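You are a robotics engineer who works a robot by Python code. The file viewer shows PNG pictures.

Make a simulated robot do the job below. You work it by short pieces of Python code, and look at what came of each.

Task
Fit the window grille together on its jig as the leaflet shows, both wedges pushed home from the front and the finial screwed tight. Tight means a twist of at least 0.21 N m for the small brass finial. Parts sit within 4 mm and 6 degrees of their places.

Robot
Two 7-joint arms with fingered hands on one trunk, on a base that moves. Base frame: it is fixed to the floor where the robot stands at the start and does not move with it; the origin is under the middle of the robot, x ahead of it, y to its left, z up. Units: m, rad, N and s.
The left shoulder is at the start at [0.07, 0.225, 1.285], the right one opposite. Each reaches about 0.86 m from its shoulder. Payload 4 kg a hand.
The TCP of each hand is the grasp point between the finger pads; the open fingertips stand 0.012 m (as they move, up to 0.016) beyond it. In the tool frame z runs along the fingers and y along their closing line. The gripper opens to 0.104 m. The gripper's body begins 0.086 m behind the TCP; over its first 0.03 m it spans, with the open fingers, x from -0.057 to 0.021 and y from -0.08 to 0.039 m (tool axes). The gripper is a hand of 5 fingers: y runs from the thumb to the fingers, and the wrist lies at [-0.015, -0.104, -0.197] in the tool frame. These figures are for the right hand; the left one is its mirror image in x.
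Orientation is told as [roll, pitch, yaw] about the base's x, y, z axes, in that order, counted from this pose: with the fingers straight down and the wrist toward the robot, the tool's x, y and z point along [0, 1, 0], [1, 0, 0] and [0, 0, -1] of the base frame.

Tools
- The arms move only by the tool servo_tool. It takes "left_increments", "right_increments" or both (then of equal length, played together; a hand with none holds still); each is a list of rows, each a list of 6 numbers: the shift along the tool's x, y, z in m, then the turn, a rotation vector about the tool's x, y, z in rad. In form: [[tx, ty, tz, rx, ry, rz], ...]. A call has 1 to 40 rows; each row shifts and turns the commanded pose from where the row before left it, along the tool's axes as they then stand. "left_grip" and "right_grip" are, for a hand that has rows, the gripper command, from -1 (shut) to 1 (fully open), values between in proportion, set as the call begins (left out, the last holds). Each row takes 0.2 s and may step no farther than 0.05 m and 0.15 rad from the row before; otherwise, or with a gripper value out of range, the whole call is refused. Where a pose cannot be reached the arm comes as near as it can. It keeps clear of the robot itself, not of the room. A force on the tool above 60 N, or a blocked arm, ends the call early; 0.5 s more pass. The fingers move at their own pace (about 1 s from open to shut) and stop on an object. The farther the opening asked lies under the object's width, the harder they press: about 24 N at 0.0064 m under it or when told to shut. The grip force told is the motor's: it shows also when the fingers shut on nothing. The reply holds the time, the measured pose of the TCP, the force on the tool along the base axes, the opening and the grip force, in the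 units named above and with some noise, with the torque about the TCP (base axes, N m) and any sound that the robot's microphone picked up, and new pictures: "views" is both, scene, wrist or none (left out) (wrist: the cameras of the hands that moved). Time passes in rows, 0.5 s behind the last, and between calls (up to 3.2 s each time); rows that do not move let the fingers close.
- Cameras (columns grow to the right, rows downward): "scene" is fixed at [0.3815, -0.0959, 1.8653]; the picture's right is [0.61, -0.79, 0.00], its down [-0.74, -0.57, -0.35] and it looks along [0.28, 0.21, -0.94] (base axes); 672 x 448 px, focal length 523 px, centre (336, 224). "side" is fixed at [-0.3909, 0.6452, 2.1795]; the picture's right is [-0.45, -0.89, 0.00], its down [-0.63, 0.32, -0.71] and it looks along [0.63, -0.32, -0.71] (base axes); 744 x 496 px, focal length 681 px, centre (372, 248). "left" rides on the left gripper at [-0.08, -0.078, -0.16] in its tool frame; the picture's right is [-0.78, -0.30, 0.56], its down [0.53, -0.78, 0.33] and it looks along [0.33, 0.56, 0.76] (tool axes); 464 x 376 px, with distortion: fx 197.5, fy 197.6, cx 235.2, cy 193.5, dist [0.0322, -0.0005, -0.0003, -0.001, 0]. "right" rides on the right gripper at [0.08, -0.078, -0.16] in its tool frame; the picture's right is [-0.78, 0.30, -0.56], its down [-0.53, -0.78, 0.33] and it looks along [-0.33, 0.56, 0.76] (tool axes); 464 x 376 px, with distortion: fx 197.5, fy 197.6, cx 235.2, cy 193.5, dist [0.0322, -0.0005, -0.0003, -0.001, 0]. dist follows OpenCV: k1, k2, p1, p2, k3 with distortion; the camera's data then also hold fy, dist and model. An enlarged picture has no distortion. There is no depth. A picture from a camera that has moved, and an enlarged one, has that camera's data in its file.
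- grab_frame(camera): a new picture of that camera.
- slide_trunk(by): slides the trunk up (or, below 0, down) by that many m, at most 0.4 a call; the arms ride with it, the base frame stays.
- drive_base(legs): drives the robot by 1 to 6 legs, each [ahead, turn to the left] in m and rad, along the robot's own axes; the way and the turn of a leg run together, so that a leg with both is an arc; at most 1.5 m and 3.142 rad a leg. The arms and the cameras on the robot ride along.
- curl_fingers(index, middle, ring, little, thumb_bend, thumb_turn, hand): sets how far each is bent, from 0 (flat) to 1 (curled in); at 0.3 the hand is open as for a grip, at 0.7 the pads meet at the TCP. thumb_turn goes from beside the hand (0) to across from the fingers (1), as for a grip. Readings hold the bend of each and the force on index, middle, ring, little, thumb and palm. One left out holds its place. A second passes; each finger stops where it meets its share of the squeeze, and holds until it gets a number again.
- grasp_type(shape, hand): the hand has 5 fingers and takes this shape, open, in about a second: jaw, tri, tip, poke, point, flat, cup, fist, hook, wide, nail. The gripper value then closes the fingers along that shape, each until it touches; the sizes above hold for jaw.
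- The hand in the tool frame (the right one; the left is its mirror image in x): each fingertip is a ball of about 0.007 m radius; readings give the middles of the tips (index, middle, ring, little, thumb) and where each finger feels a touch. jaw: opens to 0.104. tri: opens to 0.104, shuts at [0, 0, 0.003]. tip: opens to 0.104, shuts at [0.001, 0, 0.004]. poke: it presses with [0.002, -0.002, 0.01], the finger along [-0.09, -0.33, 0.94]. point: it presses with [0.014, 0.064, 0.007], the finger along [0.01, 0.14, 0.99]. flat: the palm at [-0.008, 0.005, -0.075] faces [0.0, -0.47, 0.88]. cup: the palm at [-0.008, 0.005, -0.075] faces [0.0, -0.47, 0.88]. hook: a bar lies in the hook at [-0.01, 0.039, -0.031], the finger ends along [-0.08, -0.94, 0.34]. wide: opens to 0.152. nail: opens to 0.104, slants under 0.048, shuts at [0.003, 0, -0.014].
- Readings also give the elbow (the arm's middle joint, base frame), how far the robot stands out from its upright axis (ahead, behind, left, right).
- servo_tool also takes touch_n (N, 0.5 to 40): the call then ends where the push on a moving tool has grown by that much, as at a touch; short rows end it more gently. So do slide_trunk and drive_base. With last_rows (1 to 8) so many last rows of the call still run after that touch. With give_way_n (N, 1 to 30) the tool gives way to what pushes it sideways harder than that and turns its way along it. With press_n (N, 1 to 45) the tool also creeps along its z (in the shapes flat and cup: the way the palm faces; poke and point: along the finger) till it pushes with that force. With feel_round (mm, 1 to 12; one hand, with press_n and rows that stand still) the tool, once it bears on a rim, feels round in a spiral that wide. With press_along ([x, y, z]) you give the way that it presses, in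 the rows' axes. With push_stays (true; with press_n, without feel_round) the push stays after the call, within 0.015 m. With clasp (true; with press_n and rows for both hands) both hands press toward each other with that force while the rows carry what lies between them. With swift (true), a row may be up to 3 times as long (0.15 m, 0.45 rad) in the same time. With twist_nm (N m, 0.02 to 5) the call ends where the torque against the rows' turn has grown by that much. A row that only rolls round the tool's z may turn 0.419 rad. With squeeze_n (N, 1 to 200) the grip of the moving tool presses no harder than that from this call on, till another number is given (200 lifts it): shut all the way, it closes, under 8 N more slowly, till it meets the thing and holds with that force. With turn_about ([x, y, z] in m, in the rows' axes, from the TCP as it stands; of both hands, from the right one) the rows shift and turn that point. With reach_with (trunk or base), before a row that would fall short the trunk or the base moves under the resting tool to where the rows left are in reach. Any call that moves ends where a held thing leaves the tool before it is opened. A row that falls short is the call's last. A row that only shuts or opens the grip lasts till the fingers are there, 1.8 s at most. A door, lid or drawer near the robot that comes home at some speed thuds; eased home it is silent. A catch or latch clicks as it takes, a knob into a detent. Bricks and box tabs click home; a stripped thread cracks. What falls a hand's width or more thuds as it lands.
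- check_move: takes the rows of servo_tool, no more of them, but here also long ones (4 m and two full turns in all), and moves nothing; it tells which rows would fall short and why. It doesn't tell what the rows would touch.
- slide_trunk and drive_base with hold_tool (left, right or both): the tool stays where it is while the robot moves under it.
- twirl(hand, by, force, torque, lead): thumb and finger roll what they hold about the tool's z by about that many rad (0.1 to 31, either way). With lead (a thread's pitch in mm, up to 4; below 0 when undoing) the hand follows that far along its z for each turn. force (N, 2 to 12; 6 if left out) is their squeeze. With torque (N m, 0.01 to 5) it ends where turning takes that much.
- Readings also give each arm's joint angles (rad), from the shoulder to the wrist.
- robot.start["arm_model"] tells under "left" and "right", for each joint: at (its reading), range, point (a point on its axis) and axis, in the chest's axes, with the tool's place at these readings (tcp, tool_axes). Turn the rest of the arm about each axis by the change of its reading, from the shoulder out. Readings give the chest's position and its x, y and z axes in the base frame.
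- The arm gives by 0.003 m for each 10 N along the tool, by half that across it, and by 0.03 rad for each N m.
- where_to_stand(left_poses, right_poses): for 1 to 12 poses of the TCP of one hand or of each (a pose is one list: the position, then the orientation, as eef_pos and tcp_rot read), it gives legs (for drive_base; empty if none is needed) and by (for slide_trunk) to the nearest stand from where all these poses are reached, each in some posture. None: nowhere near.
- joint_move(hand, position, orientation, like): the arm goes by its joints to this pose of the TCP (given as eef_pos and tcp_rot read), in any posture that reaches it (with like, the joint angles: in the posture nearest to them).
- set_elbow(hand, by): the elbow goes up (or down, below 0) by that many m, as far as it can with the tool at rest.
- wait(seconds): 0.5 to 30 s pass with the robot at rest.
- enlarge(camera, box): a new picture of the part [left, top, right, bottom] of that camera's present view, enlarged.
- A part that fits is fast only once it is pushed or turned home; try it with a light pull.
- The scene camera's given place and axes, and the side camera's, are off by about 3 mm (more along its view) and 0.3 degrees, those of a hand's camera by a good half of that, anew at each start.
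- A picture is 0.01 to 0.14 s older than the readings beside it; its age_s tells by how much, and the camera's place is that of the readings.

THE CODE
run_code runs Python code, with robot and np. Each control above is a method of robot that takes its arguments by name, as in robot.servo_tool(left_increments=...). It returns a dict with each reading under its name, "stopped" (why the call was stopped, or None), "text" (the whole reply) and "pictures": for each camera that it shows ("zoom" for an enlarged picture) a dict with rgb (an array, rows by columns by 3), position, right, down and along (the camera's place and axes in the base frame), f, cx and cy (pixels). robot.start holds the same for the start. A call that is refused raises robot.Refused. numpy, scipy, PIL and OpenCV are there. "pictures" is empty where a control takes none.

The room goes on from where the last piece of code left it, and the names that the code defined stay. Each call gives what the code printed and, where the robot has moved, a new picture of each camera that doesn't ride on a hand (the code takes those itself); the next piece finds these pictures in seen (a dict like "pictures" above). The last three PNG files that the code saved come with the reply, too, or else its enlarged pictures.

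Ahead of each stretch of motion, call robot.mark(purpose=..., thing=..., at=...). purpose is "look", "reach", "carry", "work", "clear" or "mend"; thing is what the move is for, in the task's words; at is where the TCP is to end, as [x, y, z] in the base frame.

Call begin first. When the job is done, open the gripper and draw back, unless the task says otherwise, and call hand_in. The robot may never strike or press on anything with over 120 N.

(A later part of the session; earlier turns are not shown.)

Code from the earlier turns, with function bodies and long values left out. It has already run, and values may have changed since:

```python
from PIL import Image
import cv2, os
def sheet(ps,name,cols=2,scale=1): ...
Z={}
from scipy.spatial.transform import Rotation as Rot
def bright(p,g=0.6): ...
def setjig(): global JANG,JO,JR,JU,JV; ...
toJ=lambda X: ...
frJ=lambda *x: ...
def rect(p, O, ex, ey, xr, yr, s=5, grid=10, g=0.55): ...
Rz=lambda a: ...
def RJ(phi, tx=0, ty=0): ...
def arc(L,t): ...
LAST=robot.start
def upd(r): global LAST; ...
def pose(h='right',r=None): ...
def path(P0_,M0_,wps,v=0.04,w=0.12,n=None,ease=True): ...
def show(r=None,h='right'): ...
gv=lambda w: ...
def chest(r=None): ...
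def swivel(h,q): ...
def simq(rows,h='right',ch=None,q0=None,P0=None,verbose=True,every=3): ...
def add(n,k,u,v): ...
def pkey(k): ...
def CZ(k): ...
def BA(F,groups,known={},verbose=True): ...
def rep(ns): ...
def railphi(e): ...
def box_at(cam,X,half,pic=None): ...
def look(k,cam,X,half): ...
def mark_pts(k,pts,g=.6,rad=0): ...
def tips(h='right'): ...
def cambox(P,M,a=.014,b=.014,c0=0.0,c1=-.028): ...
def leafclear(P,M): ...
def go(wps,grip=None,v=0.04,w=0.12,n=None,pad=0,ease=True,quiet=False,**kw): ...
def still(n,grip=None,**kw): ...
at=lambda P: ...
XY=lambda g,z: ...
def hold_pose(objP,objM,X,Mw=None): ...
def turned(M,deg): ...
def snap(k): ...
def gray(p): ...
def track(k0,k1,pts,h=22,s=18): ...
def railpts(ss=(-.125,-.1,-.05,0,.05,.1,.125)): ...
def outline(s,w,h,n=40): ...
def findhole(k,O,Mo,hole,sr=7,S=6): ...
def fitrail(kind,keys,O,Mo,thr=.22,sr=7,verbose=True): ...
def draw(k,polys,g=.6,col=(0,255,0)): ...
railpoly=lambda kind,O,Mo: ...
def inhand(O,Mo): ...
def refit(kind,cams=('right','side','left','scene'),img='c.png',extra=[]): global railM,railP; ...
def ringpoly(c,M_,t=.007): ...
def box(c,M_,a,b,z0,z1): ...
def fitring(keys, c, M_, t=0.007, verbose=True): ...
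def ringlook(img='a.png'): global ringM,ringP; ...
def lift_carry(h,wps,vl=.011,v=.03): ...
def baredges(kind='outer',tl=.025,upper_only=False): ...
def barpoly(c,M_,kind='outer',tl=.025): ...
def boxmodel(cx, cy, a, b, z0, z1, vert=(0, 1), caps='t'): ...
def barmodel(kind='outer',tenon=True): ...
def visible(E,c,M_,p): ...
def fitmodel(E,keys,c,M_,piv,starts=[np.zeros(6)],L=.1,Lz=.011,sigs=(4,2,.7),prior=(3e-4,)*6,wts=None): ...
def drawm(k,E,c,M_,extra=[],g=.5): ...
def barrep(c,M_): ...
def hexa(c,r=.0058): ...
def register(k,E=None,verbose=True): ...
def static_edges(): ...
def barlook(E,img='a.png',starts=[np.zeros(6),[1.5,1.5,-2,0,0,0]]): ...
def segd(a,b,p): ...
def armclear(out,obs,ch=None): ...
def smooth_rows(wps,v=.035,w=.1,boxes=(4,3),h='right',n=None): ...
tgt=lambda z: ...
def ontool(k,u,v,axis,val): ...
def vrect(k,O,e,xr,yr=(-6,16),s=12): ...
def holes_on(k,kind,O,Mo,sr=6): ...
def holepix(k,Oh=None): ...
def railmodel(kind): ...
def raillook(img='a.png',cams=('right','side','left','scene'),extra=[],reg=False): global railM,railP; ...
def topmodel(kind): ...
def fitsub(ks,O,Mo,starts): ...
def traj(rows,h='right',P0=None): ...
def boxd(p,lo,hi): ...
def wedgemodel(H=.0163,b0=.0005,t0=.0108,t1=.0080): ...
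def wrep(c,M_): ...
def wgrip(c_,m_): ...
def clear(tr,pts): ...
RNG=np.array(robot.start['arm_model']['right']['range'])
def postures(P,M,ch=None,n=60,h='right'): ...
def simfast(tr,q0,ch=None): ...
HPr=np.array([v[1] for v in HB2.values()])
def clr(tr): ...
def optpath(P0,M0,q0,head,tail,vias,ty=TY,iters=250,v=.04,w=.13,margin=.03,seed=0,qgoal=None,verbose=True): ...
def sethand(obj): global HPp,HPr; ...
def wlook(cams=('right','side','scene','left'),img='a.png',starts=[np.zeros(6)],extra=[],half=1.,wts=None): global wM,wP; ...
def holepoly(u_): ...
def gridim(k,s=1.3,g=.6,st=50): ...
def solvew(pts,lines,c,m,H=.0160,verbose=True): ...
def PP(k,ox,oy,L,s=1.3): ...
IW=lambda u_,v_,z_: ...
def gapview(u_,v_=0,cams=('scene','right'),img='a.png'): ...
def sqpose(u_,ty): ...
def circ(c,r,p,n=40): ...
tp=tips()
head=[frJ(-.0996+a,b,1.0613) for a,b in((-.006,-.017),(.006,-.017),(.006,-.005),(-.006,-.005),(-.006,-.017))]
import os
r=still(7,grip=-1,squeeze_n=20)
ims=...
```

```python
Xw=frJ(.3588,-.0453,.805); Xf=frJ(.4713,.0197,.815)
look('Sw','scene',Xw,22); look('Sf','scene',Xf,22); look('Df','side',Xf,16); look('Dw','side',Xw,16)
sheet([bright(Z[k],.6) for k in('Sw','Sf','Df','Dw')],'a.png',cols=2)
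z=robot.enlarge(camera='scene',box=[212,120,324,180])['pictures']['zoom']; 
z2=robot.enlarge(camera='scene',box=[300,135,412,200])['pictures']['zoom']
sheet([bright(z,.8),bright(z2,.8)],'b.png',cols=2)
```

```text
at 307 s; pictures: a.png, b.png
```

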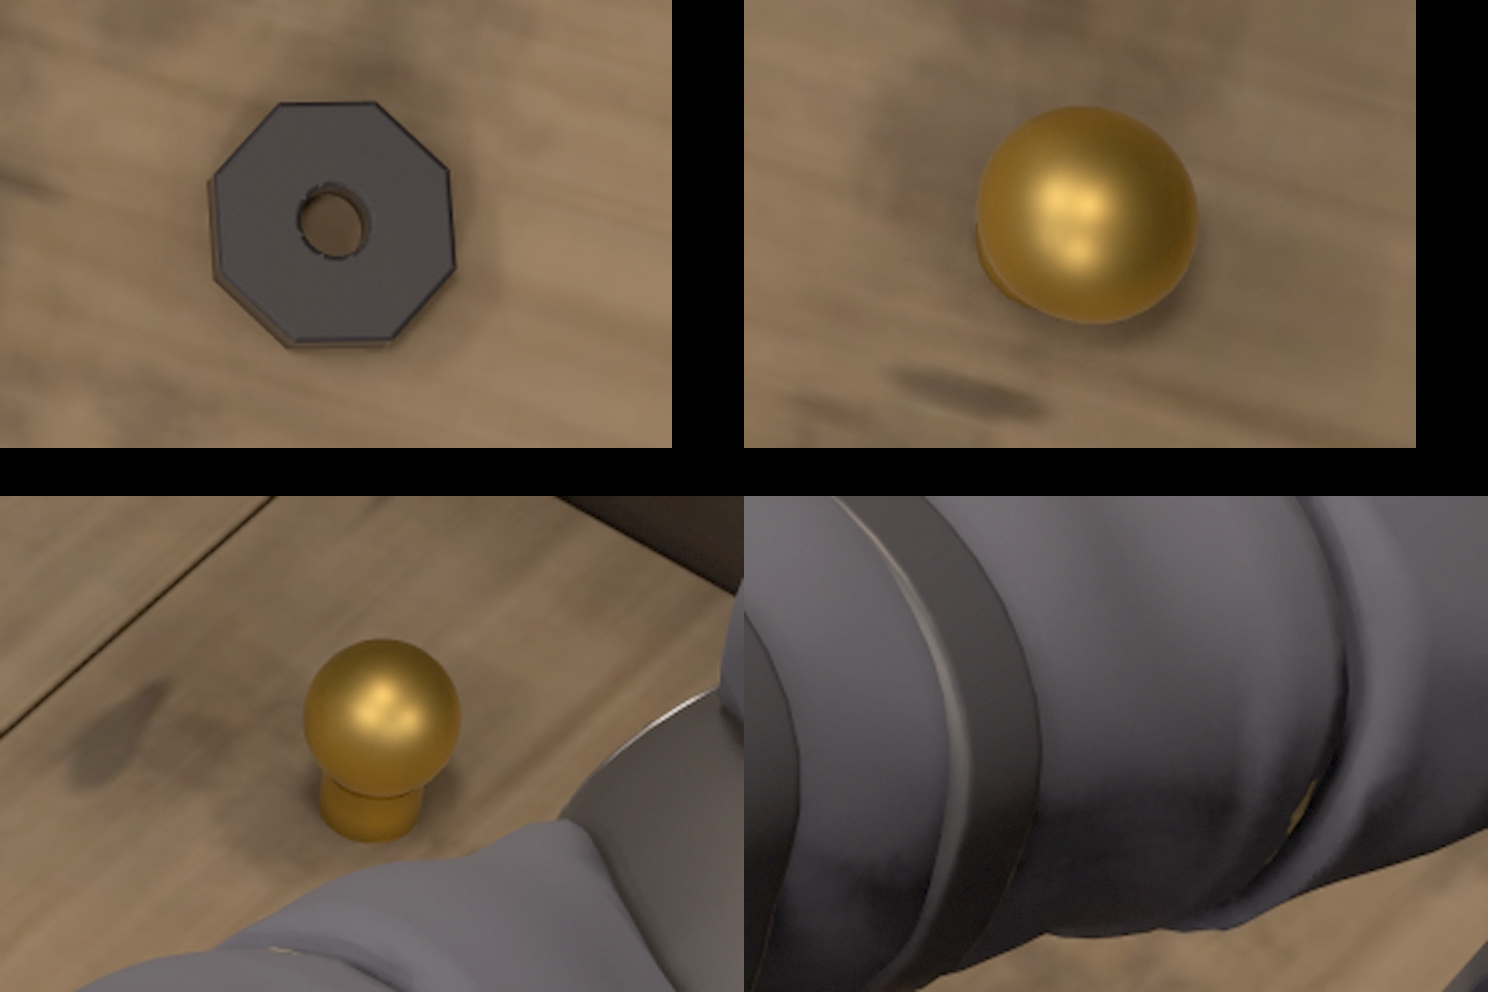

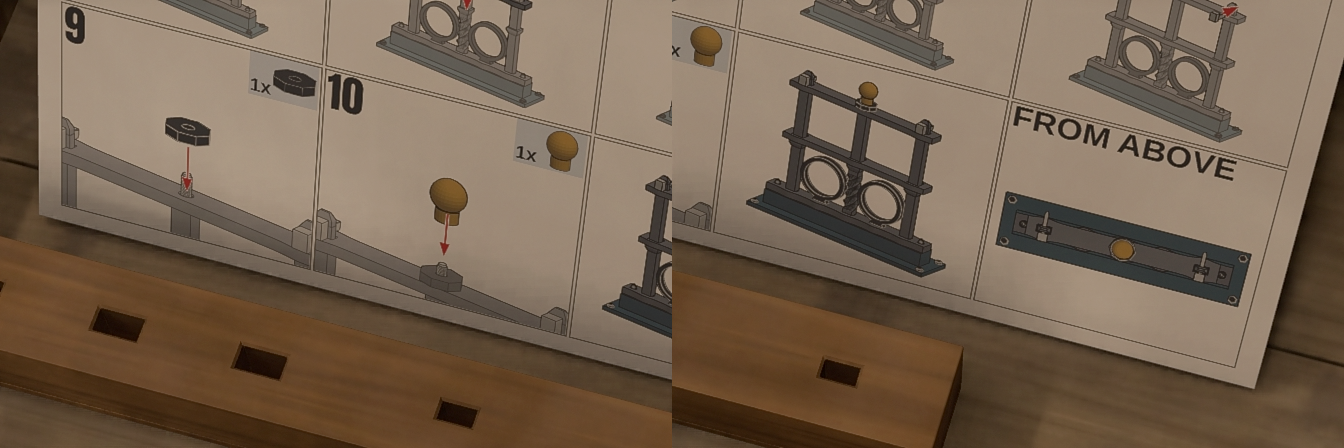

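```python
z=robot.enlarge(camera='scene',box=[369,161,381,169+1])['pictures']['zoom']
z1=robot.enlarge(camera='scene',box=[366,170,384,182])['pictures']['zoom']
z2=robot.enlarge(camera='scene',box=[276,150,297,164])['pictures']['zoom']
z3=robot.enlarge(camera='scene',box=[324,138,342,150])['pictures']['zoom']
z4=robot.enlarge(camera='scene',box=[364,163,385,177])['pictures']['zoom']
sheet([bright(q,.6) for q in (z4,z1,z2,z3)],'a.png',cols=2)
```

```text
at 309 s; pictures: a.png
```

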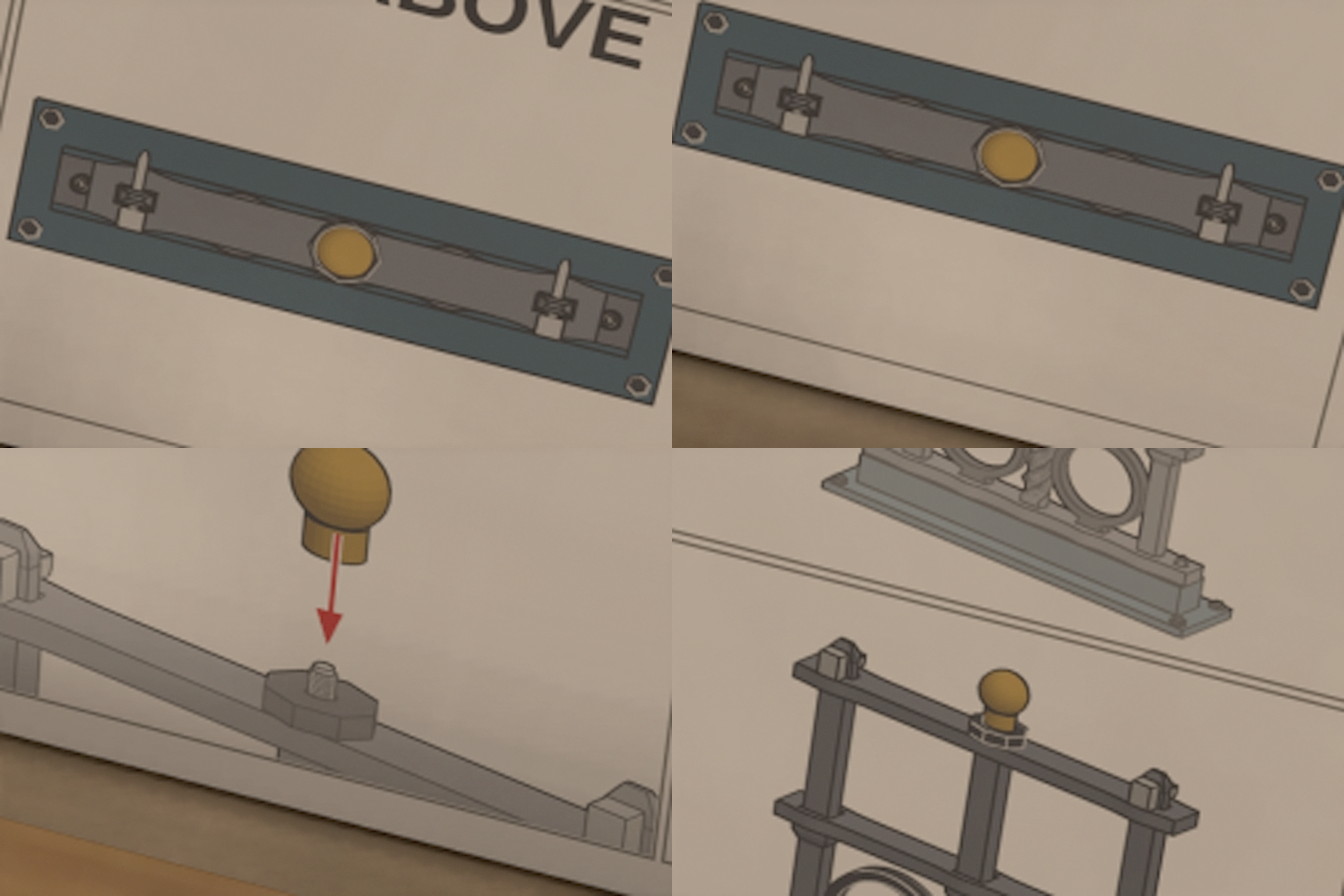

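```python
src=np.float32([[37,97],[9,238],[654,404]]); s=5
# plate about 320 x 80 mm (only the shape matters)
L_,W_=320,80
dst=np.float32([[0,0],[0,W_*s],[L_*s,W_*s]])
A=cv2.getAffineTransform(src,dst)
im=cv2.warpAffine(np.asarray(bright(z4,.6)['rgb']),A,(L_*s,W_*s),flags=cv2.INTER_CUBIC)
c=im[100:300,680:940]; c=cv2.resize(c,None,fx=4,fy=4,interpolation=cv2.INTER_CUBIC)
Image.fromarray(c).save('a.png')
sheet([rect(CZ('Sw'),frJ(.3588,-.0453,.808),JU,JV,(-22,22),(-22,22),s=20,grid=5,g=.55)],'b.png',cols=1)
```

```text
at 309 s; pictures: a.png, b.png
```

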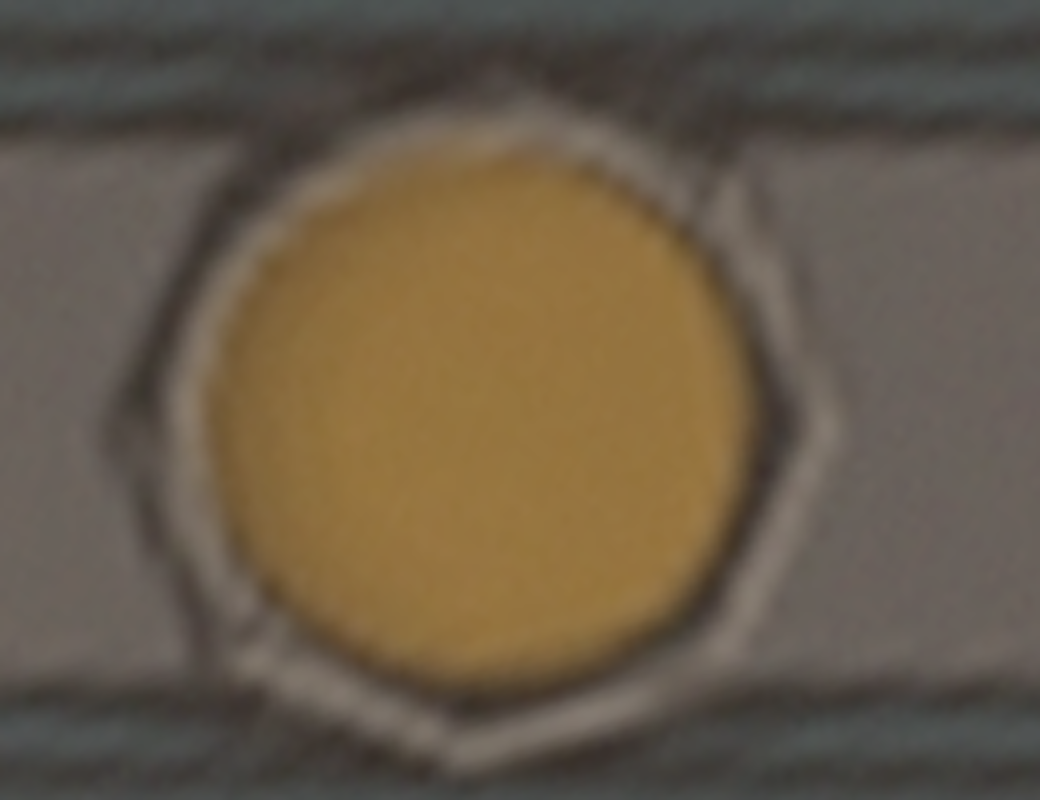

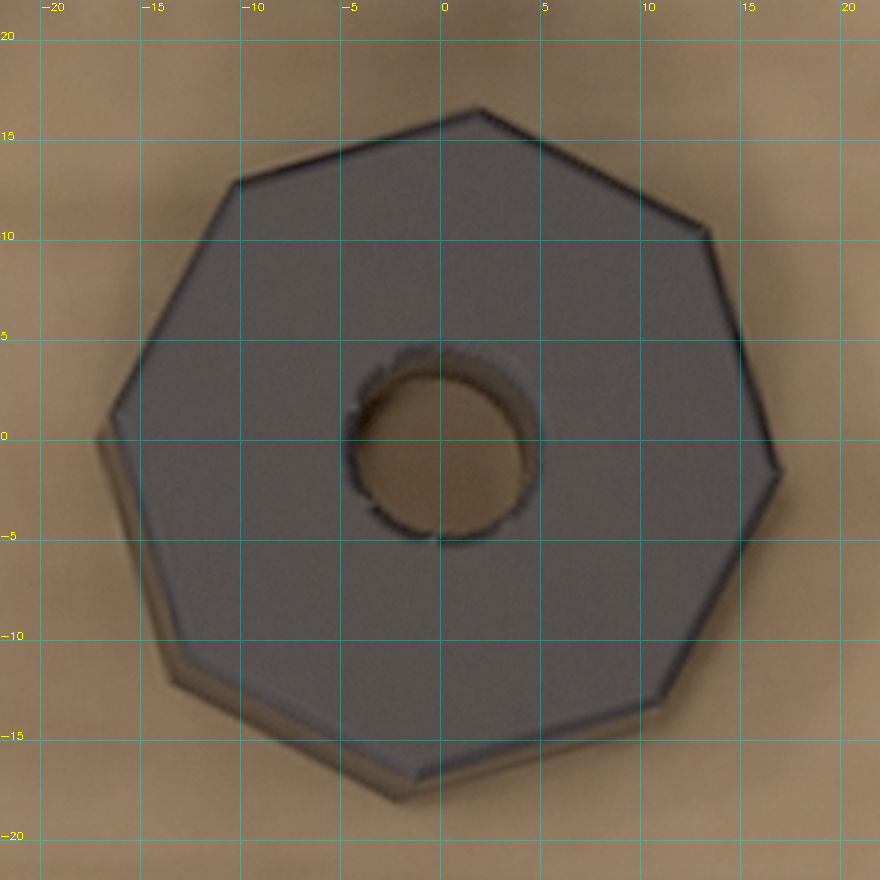

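```python
sethand(None) if True else None
WP=frJ(.3591,-.0455,.8005); MWp=RJ(17.3)
P,M=pose(); q0=np.array(LAST['right_joint angles'])
head=[(P+[0,0,.026],RJ(0,-9,0))]
tail=[(WP+[0,0,.05],MWp)]
wps,info=optpath(P,M,q0,head,tail,[[.03,.01,1.115,5,0],[.21,.0,1.08,10,0]],iters=120,v=.042)
rows=smooth_rows(wps,v=.042,w=.12,boxes=(3,2)); print(len(rows)); o=simq(rows,every=2)
print(clr(traj(rows))[0].round(3))
```

```text
0.915 [[0.021, 0.068, 1.148, 38.446, 16.48], [0.114, 0.062, 1.093, 40.394, 12.361]] {'L': np.float64(0.665), 'n': 18, 'err': np.float64(0.0001), 'mg': array([0.42, 0.54, 1.74, 0.29, 1.85, 0.17, 1.99]), 'elb': np.float64(0.432), 'clr': np.float64(0.001), 'q': array([-0.73,  0.52,  0.31,  1.6 ,  1.01, -0.42, -0.46])}
22
   0 tcp [-0.099 -0.008  1.07 ] elb [ 0.199 -0.213  1.124] umax 0.217 sw 18 q [ 0.21  0.17 -0.9   2.02 -0.57 -1.71  1.12] err 0.0
   2 tcp [-0.094 -0.002  1.099] elb [ 0.202 -0.197  1.129] umax 0.235 sw 20 q [ 0.25  0.19 -0.8   2.12 -0.38 -1.75  0.98] err 0.0
   4 tcp [-0.069  0.021  1.127] elb [ 0.238 -0.174  1.141] umax 0.302 sw 25 q [ 0.27  0.31 -0.59  2.22 -0.01 -1.67  0.8 ] err 0.0
   6 tcp [-0.026  0.051  1.142] elb [ 0.295 -0.158  1.163] umax 0.381 sw 33 q [ 0.27  0.48 -0.35  2.2   0.46 -1.53  0.59] err 0.0001
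   8 tcp [0.027 0.066 1.142] elb [ 0.349 -0.163  1.186] umax 0.432 sw 41 q [ 0.2   0.65 -0.16  2.13  0.83 -1.4   0.35] err 0.0
   10 tcp [0.093 0.064 1.107] elb [ 0.399 -0.204  1.203] umax 0.467 sw 49 q [-0.02  0.76 -0.    2.1   0.97 -1.26  0.15] err 0.0
   12 tcp [0.158 0.054 1.059] elb [ 0.428 -0.257  1.214] umax 0.489 sw 57 q [-0.28  0.78  0.15  2.06  0.98 -1.09  0.02] err 0.0
   14 tcp [0.217 0.038 1.009] elb [ 0.437 -0.309  1.22 ] umax 0.501 sw 62 q [-0.49  0.73  0.26  2.    0.94 -0.94 -0.08] err 0.0
   16 tcp [0.273 0.013 0.955] elb [ 0.435 -0.354  1.223] umax 0.505 sw 69 q [-0.63  0.65  0.32  1.9   0.92 -0.77 -0.19] err 0.0
   18 tcp [ 0.324 -0.018  0.897] elb [ 0.426 -0.386  1.223] umax 0.504 sw 76 q [-0.71  0.58  0.32  1.75  0.94 -0.57 -0.31] err 0.0
   20 tcp [ 0.355 -0.042  0.856] elb [ 0.421 -0.397  1.222] umax 0.498 sw 83 q [-0.73  0.54  0.29  1.61  0.99 -0.42 -0.41] err 0.0
   21 tcp [ 0.359 -0.045  0.851] elb [ 0.42  -0.397  1.222] umax 0.497 sw 84 q [-0.74  0.54  0.28  1.6   1.   -0.4  -0.42] err 0.0
[0.001 0.01  0.022 0.034 0.046 0.057 0.068 0.075 0.075 0.061 0.037 0.029 0.043 0.063 0.086 0.106 0.133 0.113 0.083 0.058 0.042 0.037]
at 309 s; pictures: none, as the robot has not moved
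```

```python
def rep(wps,P0=None,q0=None,v=.042,w=.12):
    P,M=P0 or pose(); q0=np.array(LAST['right_joint angles']) if q0 is None else q0
    Pp,Mm=path(P,M,wps,v=v,w=w,ease=False); tr=list(zip(Pp,Mm)); Q,E,er=simfast(tr,q0); d,X=clr(tr)
    mg=np.minimum(Q-RNG[:,0],RNG[:,1]-Q)
    print(' n',len(tr),'err',er.max().round(4),'mg',mg.min(0).round(2),'q6',Q[:,5].min().round(2),Q[:,5].max().round(2),'elb',E[:,0,0].max().round(3),'wr',E[:,1,0].max().round(3),'clr',d[2:-2].min().round(3),'hand u',(X[:,:,0]+HPr).max().round(3),'qend',Q[-1].round(2))
    return Q[-1],(Pp[-1],Mm[-1])
for ph in (17.3,62.3):
  for vv in (.02,.05):
    print(ph,vv)
    wps=[(P+[0,0,.026],RJ(0,-9,0)),(frJ(0,vv*.8,1.112),RJ(ph*.3,-3,0)),(frJ(.13,vv,1.10),RJ(ph*.6)),(frJ(.29,0,.96),RJ(ph*.9)),(WP+[0,0,.05],RJ(ph))]
    q1,P1=rep(wps)
    q2,P2=rep([(WP+[0,0,.01],RJ(ph))],P1,q1,v=.005)
    q3,P3=rep([(WP+[0,0,.05],RJ(ph)),(frJ(.27,0,.98),RJ(ph+1)),(frJ(.13,vv*.6,1.10),RJ(ph+3)),(frJ(0,0,1.09),RJ(ph+5.2))],P2,q2)
    q4,P4=rep([(frJ(0,0,1.05),RJ(ph+5.2))],P3,q3,v=.005)
```

```text
17.3 0.02
 n 15 err 0.0001 mg [0.32 0.53 1.73 0.1  2.35 0.18 1.98] q6 -1.82 -0.17 elb 0.477 wr 0.404 clr 0.024 hand u 0.454 qend [-0.79  0.83  0.02  1.6   0.52 -0.17  0.37]
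 n 9 err 0.0001 mg [0.37 1.2  2.45 0.93 2.34 1.84 2.64] q6 -0.17 -0.09 elb 0.471 wr 0.404 clr 0.006 hand u 0.454 qend [-0.66  0.8  -0.11  1.43  0.52 -0.09  0.35]
 n 13 err 0.0001 mg [0.26 0.94 2.   0.1  2.34 0.41 2.25] q6 -1.59 -0.17 elb 0.483 wr 0.404 clr 0.02 hand u 0.454 qend [ 0.15  0.54 -0.57  2.31  0.13 -1.59  0.75]
 n 9 err 0.0 mg [1.24 0.95 1.97 0.21 2.74 0.43 2.23] q6 -1.58 -1.46 elb 0.329 wr 0.054 clr -0.0 hand u 0.104 qend [ 0.08  0.55 -0.6   2.23  0.07 -1.46  0.77]
17.3 0.05
 n 15 err 0.0001 mg [0.32 0.53 1.74 0.19 2.27 0.2  1.98] q6 -1.81 -0.18 elb 0.471 wr 0.404 clr 0.029 hand u 0.454 qend [-0.79  0.81  0.04  1.6   0.59 -0.18  0.28]
 n 9 err 0.0001 mg [0.38 1.19 2.47 0.93 2.26 1.83 2.73] q6 -0.18 -0.1 elb 0.469 wr 0.404 clr 0.006 hand u 0.454 qend [-0.66  0.79 -0.1   1.43  0.6  -0.1   0.25]
 n 13 err 0.0001 mg [0.27 0.92 2.02 0.15 2.27 0.41 2.28] q6 -1.6 -0.19 elb 0.477 wr 0.404 clr 0.02 hand u 0.454 qend [ 0.13  0.52 -0.55  2.31  0.12 -1.6   0.73]
 n 9 err 0.0 mg [1.22 0.93 1.99 0.21 2.75 0.43 2.26] q6 -1.58 -1.46 elb 0.326 wr 0.054 clr -0.0 hand u 0.104 qend [ 0.07  0.53 -0.57  2.23  0.07 -1.46  0.74]
62.3 0.02
 n 16 err 0.0001 mg [0.22 0.54 1.73 0.14 0.91 0.21 1.34] q6 -1.8 -0.29 elb 0.51 wr 0.459 clr 0.026 hand u 0.508 qend [-0.63  0.87  0.05  1.35  1.95 -0.67 -1.66]
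 n 9 err 0.0 mg [0.54 1.19 2.53 1.14 0.91 1.29 1.23] q6 -0.72 -0.68 elb 0.466 wr 0.459 clr 0.006 hand u 0.508 qend [-0.49  0.78 -0.01  1.17  1.94 -0.72 -1.77]
 n 13 err 0.0001 mg [0.   0.12 2.04 0.28 0.91 1.33 1.27] q6 -0.67 -0.35 elb 0.508 wr 0.459 clr 0.02 hand u 0.508 qend [-1.15  2.45  0.42  2.19  0.07 -0.39  1.73]
 n 9 err 0.0212 mg [0.   0.   2.17 0.33 2.53 1.59 0.81] q6 -0.41 -0.39 elb 0.284 wr 0.112 clr -0.006 hand u 0.152 qend [-1.15  2.57  0.28  2.15 -0.34 -0.4   2.19]
62.3 0.05
 n 16 err 0.0001 mg [0.31 0.54 1.73 0.22 0.97 0.21 1.36] q6 -1.8 -0.46 elb 0.506 wr 0.459 clr 0.03 hand u 0.508 qend [-0.62  0.84  0.09  1.35  1.89 -0.71 -1.64]
 n 9 err 0.0 mg [0.54 1.16 2.48 1.14 0.97 1.26 1.24] q6 -0.75 -0.71 elb 0.461 wr 0.459 clr 0.006 hand u 0.508 qend [-0.49  0.76  0.03  1.17  1.89 -0.75 -1.76]
 n 13 err 0.0001 mg [0.   0.12 2.04 0.32 0.97 1.3  1.27] q6 -0.71 -0.32 elb 0.509 wr 0.459 clr 0.022 hand u 0.508 qend [-1.15  2.45  0.42  2.19  0.07 -0.39  1.73]
 n 9 err 0.0212 mg [0.   0.   2.17 0.33 2.53 1.59 0.81] q6 -0.41 -0.39 elb 0.284 wr 0.112 clr -0.006 hand u 0.152 qend [-1.15  2.57  0.28  2.15 -0.34 -0.4   2.19]
at 309 s; pictures: none, as the robot has not moved
```

```python
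def opt2(P0,M0,q0,head,tail,vias,iters=150,v=.042,w=.12,margin=.028,seed=0,krot=.25,elb=.44,q6m=.22,kelb=0.,fixty=False):
    rs=np.random.RandomState(seed)
    def mk(x): return head+[(frJ(*a[:3]),RJ(a[3],0,a[4])) for a in x]+tail
    def ev(x):
        Pp,Mm=path(P0,M0,mk(x),v=v,w=w,ease=False); tr=list(zip(Pp,Mm)); Q,E,er=simfast(tr,q0); d,X=clr(tr)
        n=len(tr); dd=np.minimum(np.linalg.norm(Pp-P0,axis=1),np.linalg.norm(Pp-Pp[-1],axis=1)); need=np.minimum(margin,dd*.35-.004)
        mg=np.minimum(Q-RNG[:,0],RNG[:,1]-Q); q6=np.abs(Q[:,5]).min()
        Rr=Rot.from_matrix(np.r_[[M0],Mm]); rot=(Rr[:-1].inv()*Rr[1:]).magnitude().sum()
        L=np.linalg.norm(np.diff(np.r_[[P0],Pp],axis=0),axis=1).sum(); dq=np.abs(np.diff(np.r_[[q0],Q],axis=0))
        c=L+krot*rot+.02*dq.sum()+100*np.maximum(0,er-5e-4).max()+3*np.maximum(0,.15-mg.min())+2*max(0,q6m-q6)+10*np.maximum(0,E[:,0,0].max()-elb)+20*np.maximum(0,need-d).max()+20*np.maximum(0,(X[:,:,0]+HPr).max()-.545)+kelb*E[-1,0,0]
        return c,dict(L=round(float(L),3),rot=round(float(rot),2),n=n,err=float(er.max().round(4)),mg=mg.min(0).round(2),q6=float(q6.round(2)),elb=float(E[:,0,0].max().round(3)),clr=float((d-need).min().round(3)),hu=float((X[:,:,0]+HPr).max().round(3)),q=Q[-1].round(3))
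    x=np.array(vias,float); best,info=ev(x); sg=np.array([.03,.03,.03,10,0 if fixty else 6.])
    for i in range(iters):
        y=x+sg*rs.randn(*x.shape)*(rs.rand(*x.shape)<.5)*rs.choice([1,.4,.15]); c,inf=ev(y)
        if c<best: x,best,info=y,c,inf
    print(round(best,3),x.round(3).tolist(),info)
    return mk(x),info
import time; t0=time.time()
res={}
for ty_ in (0,-10):
    tail=[(WP+[0,0,.05],RJ(17.3,0,ty_))]
    res[ty_]=opt2(P,M,q0,head,tail,[[.021,.068,1.14,20,8],[.13,.06,1.09,20,6]],iters=200)
print(time.time()-t0)
```

```text
0.989 [[0.009, 0.046, 1.144, 14.798, 5.956], [0.137, 0.078, 1.102, 16.965, 6.85]] {'L': 0.674, 'rot': 0.56, 'n': 16, 'err': 0.0001, 'mg': array([0.39, 0.54, 1.74, 0.22, 1.92, 0.2 , 1.99]), 'q6': 0.32, 'elb': 0.44, 'clr': 0.015, 'hu': 0.454, 'q': array([-0.763,  0.635,  0.201,  1.596,  0.945, -0.318, -0.264])}
0.976 [[0.043, 0.061, 1.138, 14.256, -5.547], [0.119, 0.08, 1.081, 19.32, -0.002]] {'L': 0.659, 'rot': 0.67, 'n': 16, 'err': 0.0001, 'mg': array([0.39, 0.53, 1.73, 0.25, 2.39, 0.15, 1.99]), 'q6': 0.35, 'elb': 0.44, 'clr': 0.001, 'hu': 0.421, 'q': array([-0.765,  0.597,  0.157,  1.673,  0.259, -0.353,  0.266])}
17.556707859039307
at 309 s; pictures: none, as the robot has not moved
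```

```python
wps=res[0][0]
rows=smooth_rows(wps,v=.042,w=.12,boxes=(3,2)); a=np.array(rows); print(len(rows),np.linalg.norm(a[:,:3],axis=1).max(),np.linalg.norm(a[:,3:],axis=1).max())
T=traj(rows); print([(toJ(p)*1000).round(0).tolist() for p,m in T[:5]], clr(T)[0].round(3))
robot.mark(purpose='clear',thing='left wedge',at=T[2][0].tolist())
r=still(2,grip=gv(.034))
robot.mark(purpose='reach',thing='washer',at=(WP+[0,0,.004]).tolist())
rows=smooth_rows(wps,v=.042,w=.12,boxes=(3,2))
r=upd(robot.servo_tool(right_increments=rows)); show(r)
gapview(-.0996,0,cams=('scene','side'))
```

```text
19 0.047390059315113385 0.09649706419015704
[[-99.0, -7.0, 1070.0], [-95.0, -5.0, 1085.0], [-79.0, 3.0, 1106.0], [-49.0, 18.0, 1126.0], [-11.0, 36.0, 1137.0]] [0.001 0.012 0.026 0.045 0.058 0.064 0.06  0.047 0.049 0.065 0.083 0.108 0.132 0.134 0.13  0.094 0.063 0.044 0.037]
t 310.8 stopped None | TCP [ -99.5   -7.6 1062.4] phi,rv,ru [ 0.03  0.06 13.98] | F(J) [-0.1 -0.5  0.1] T(J) [ 0.   -0.02  0.  ] | w 0.0371 gf 0.0 ff [0.0, 0.0, 0.0, 0.0, 0.0, 0.0]
   elbow [ 0.2   -0.217  1.123] q [0.204, 0.168, -0.908, 2.002, -0.592, -1.693, 1.14] chest z 1.4423
    ["right joints allow a turn about the tool's z of: [0.698, -5.236]", 'stops so far: 1']
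t 315.0 stopped None | TCP [359.4 -45.6 852.8] phi,rv,ru [17.5   0.04 -0.25] | F(J) [ 0.3  0.2 -1. ] T(J) [ 0.    0.   -0.03] | w 0.0367 gf 0.0 ff [0.0, 0.0, 0.0, 0.0, 0.1, 0.0]
   elbow [ 0.445 -0.379  1.245] q [-0.77, 0.658, 0.188, 1.6, 0.934, -0.311, -0.227] chest z 1.4425
    ["right joints allow a turn about the tool's z of: [0.873, -0.175]", 'stops so far: 1']
at 315 s; pictures: scene, side, a.png
```

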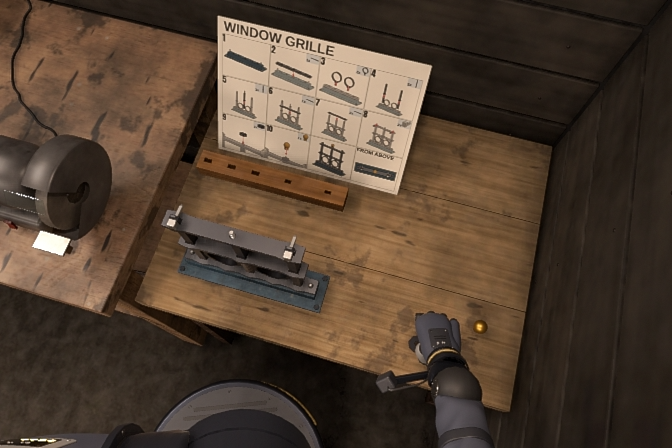

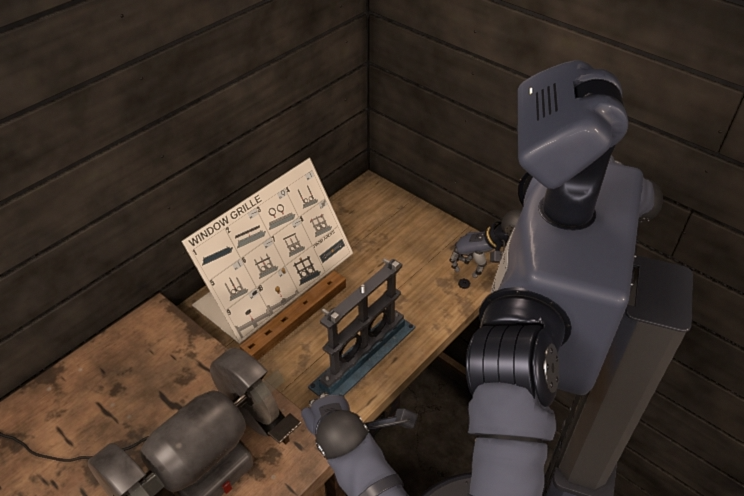

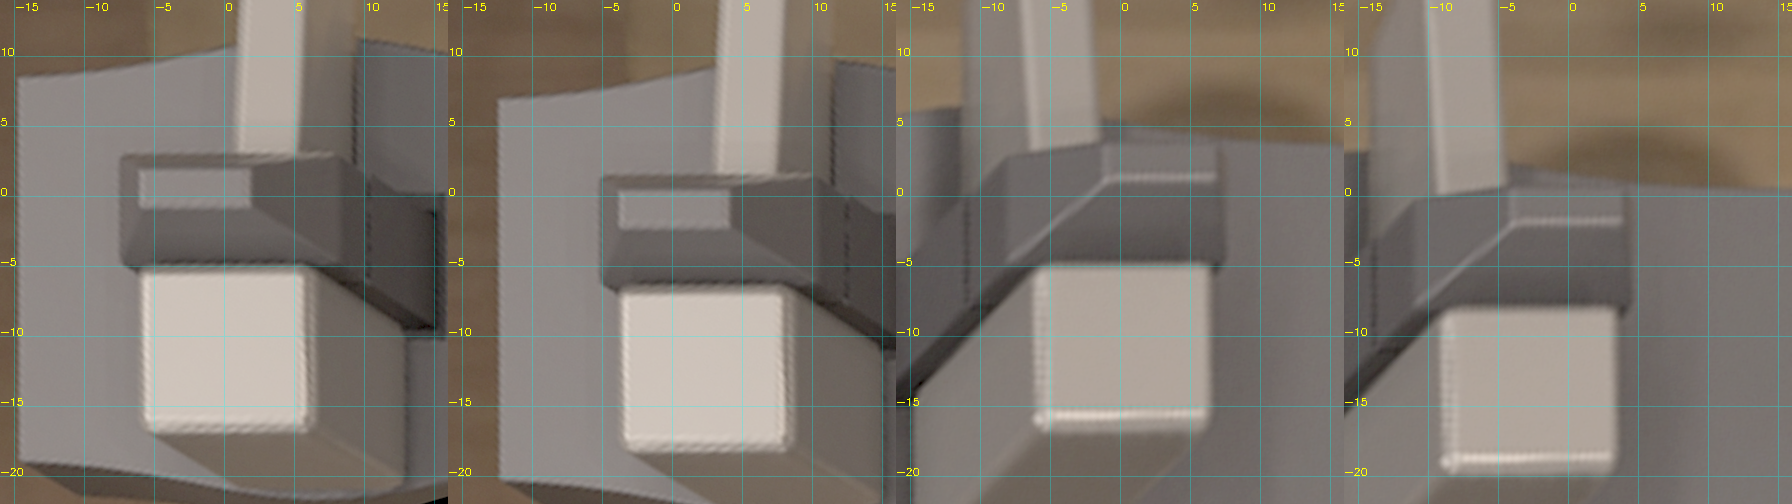

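```python
gapview(.1004,0,cams=('scene','side'),img='a.png')
O=frJ(.0004,0,1.055)
look('Ss','scene',O,8); look('Ds','side',O,7); look('Ls','left',O,12)
sheet([bright(Z[k],.7) for k in('Ss','Ds','Ls')],'b.png',cols=2)
ims=[rect(CZ(k),frJ(0,0,z),JU,JV,(-12,12),(-12,12),s=20,grid=2,g=.7) for k in('Ss','Ds') for z in (1.045,1.063)]
sheet(ims,'c.png',cols=4)
```

```text
at 315 s; pictures: a.png, b.png, c.png
```

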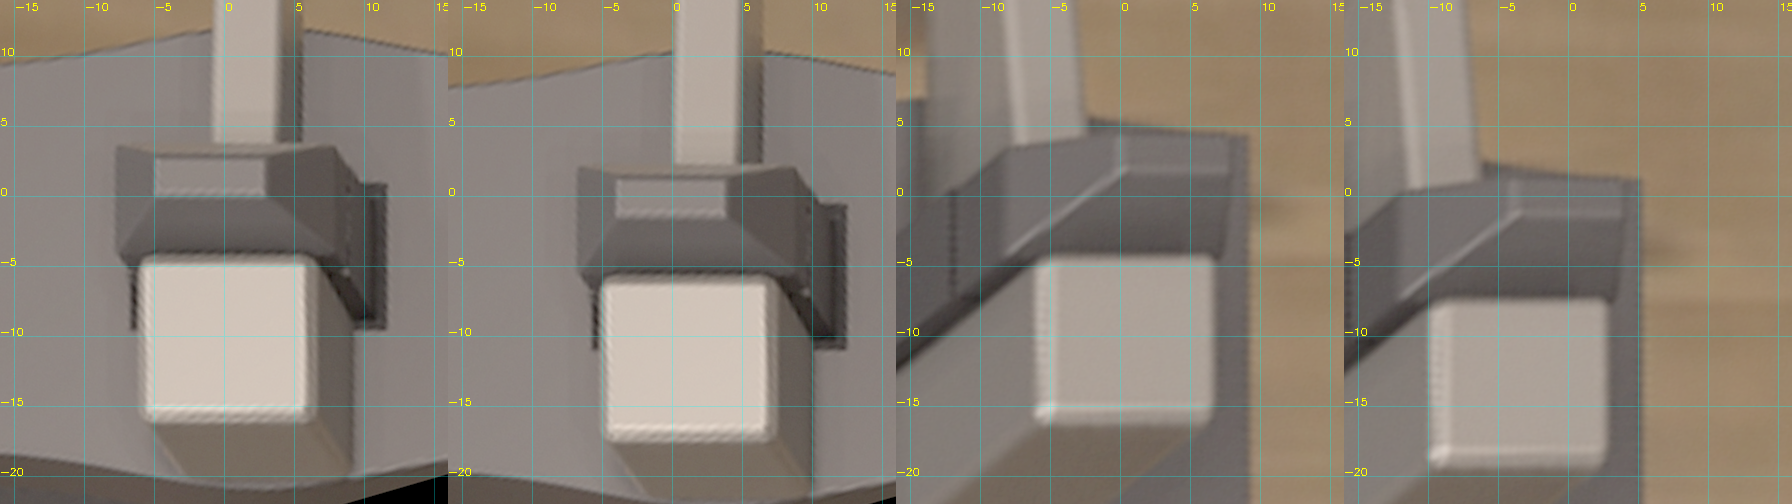

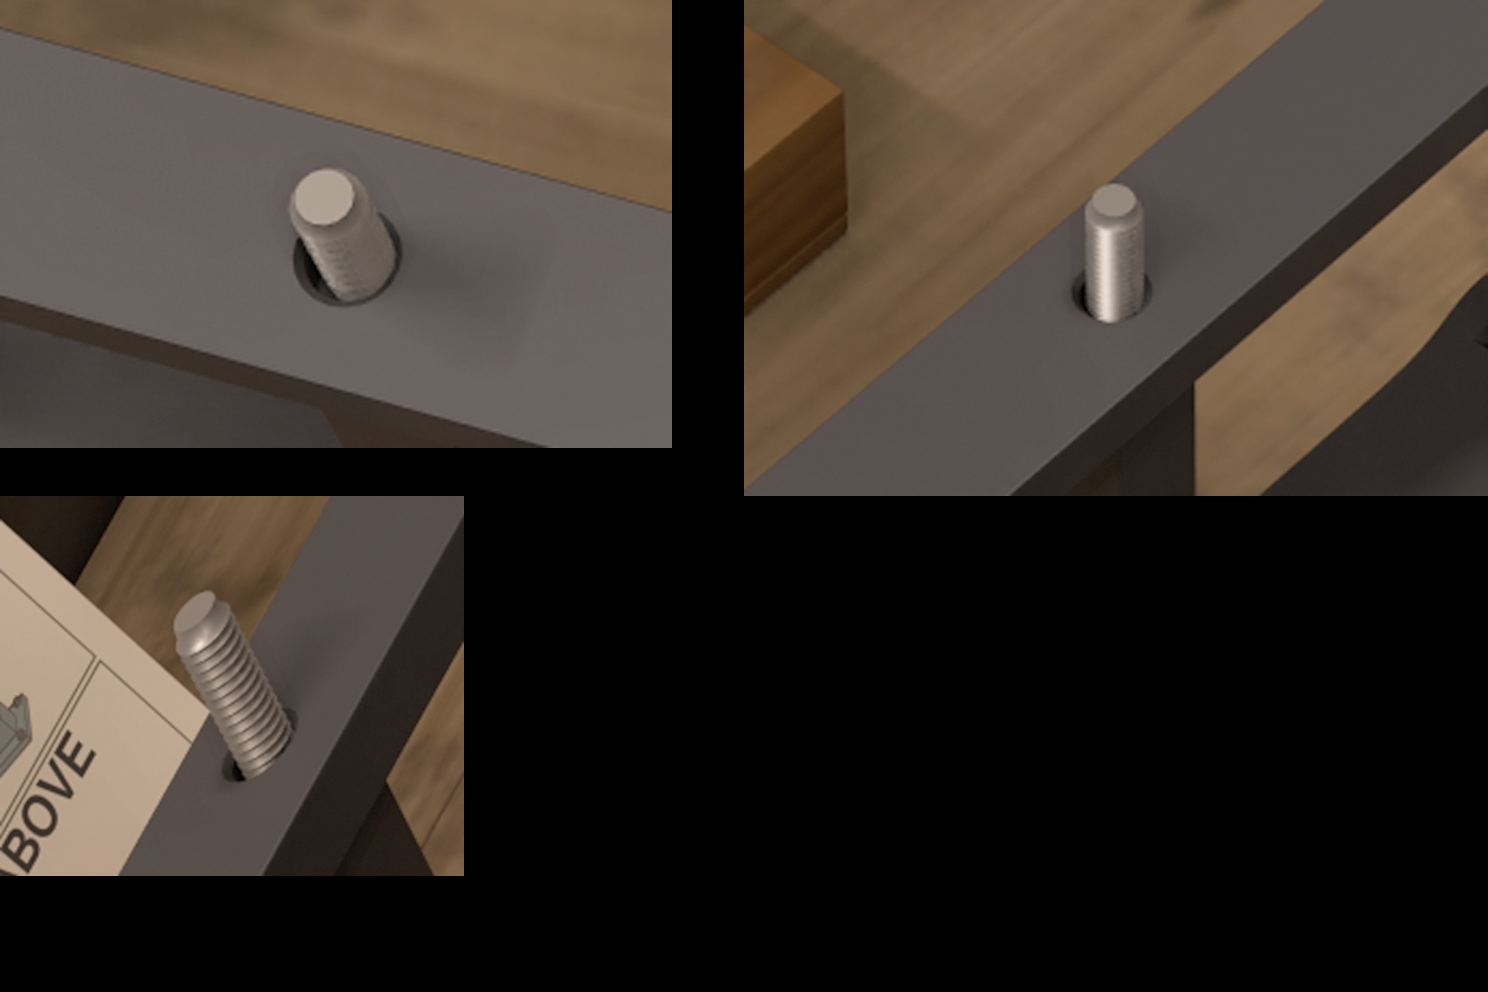

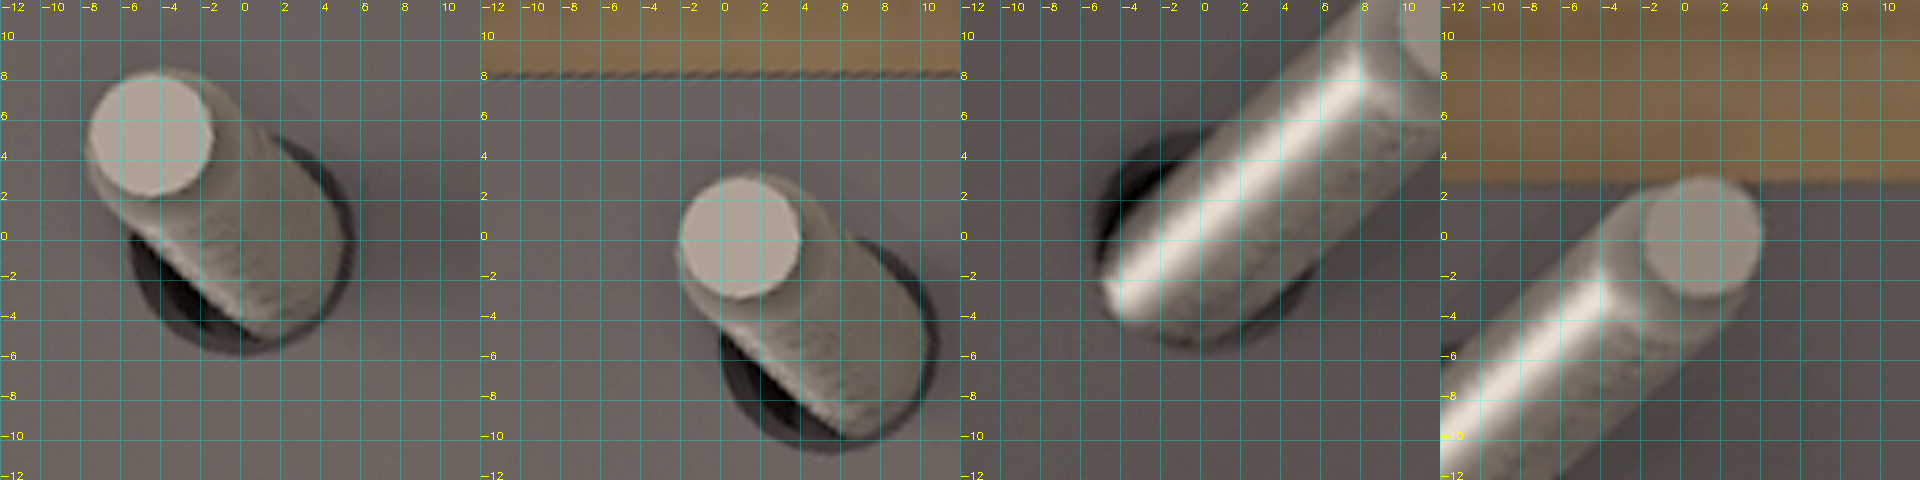

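```python
ST=frJ(.00105,.0002,1.063)
r=upd(robot.grasp_type(shape='nail',hand='right')); show(r); print(r['right_fingertips'])
look('Rw','right',WP+[0,0,.006],30); look('Dw','side',WP+[0,0,.006],14)
Rr=Rz(np.radians(0)) if False else None
ims=[rect(CZ(k),frJ(.3591,-.0455,z),JU,JV,(-22,22),(-22,22),s=15,grid=5,g=.55) for k in('Rw','Dw') for z in (.8085,)]
sheet(ims,'a.png',cols=2)
sheet([bright(Z[k],.7) for k in('Rw','Dw')],'b.png',cols=2)
```

```text
t 315.9 stopped None | TCP [359.  -45.5 853. ] phi,rv,ru [17.5   0.15 -0.29] | F(J) [ 0.7 -0.4  1. ] T(J) [0.   0.01 0.02] | w 0.0906 gf 0.2 ff [0.0, 0.0, 0.0, 0.1, 0.1, 0.0]
   elbow [ 0.444 -0.379  1.244] q [-0.77, 0.658, 0.188, 1.602, 0.932, -0.314, -0.225] chest z 1.4425
    ['stops so far: 1']
[[-0.0007, 0.058, 0.002], [-0.0086, -0.0036, -0.0465], [-0.0248, -0.0074, -0.0549], [-0.0355, -0.0071, -0.0627], [0.0001, -0.059, 0.0015]]
at 316 s; pictures: scene, side, a.png, b.png
```

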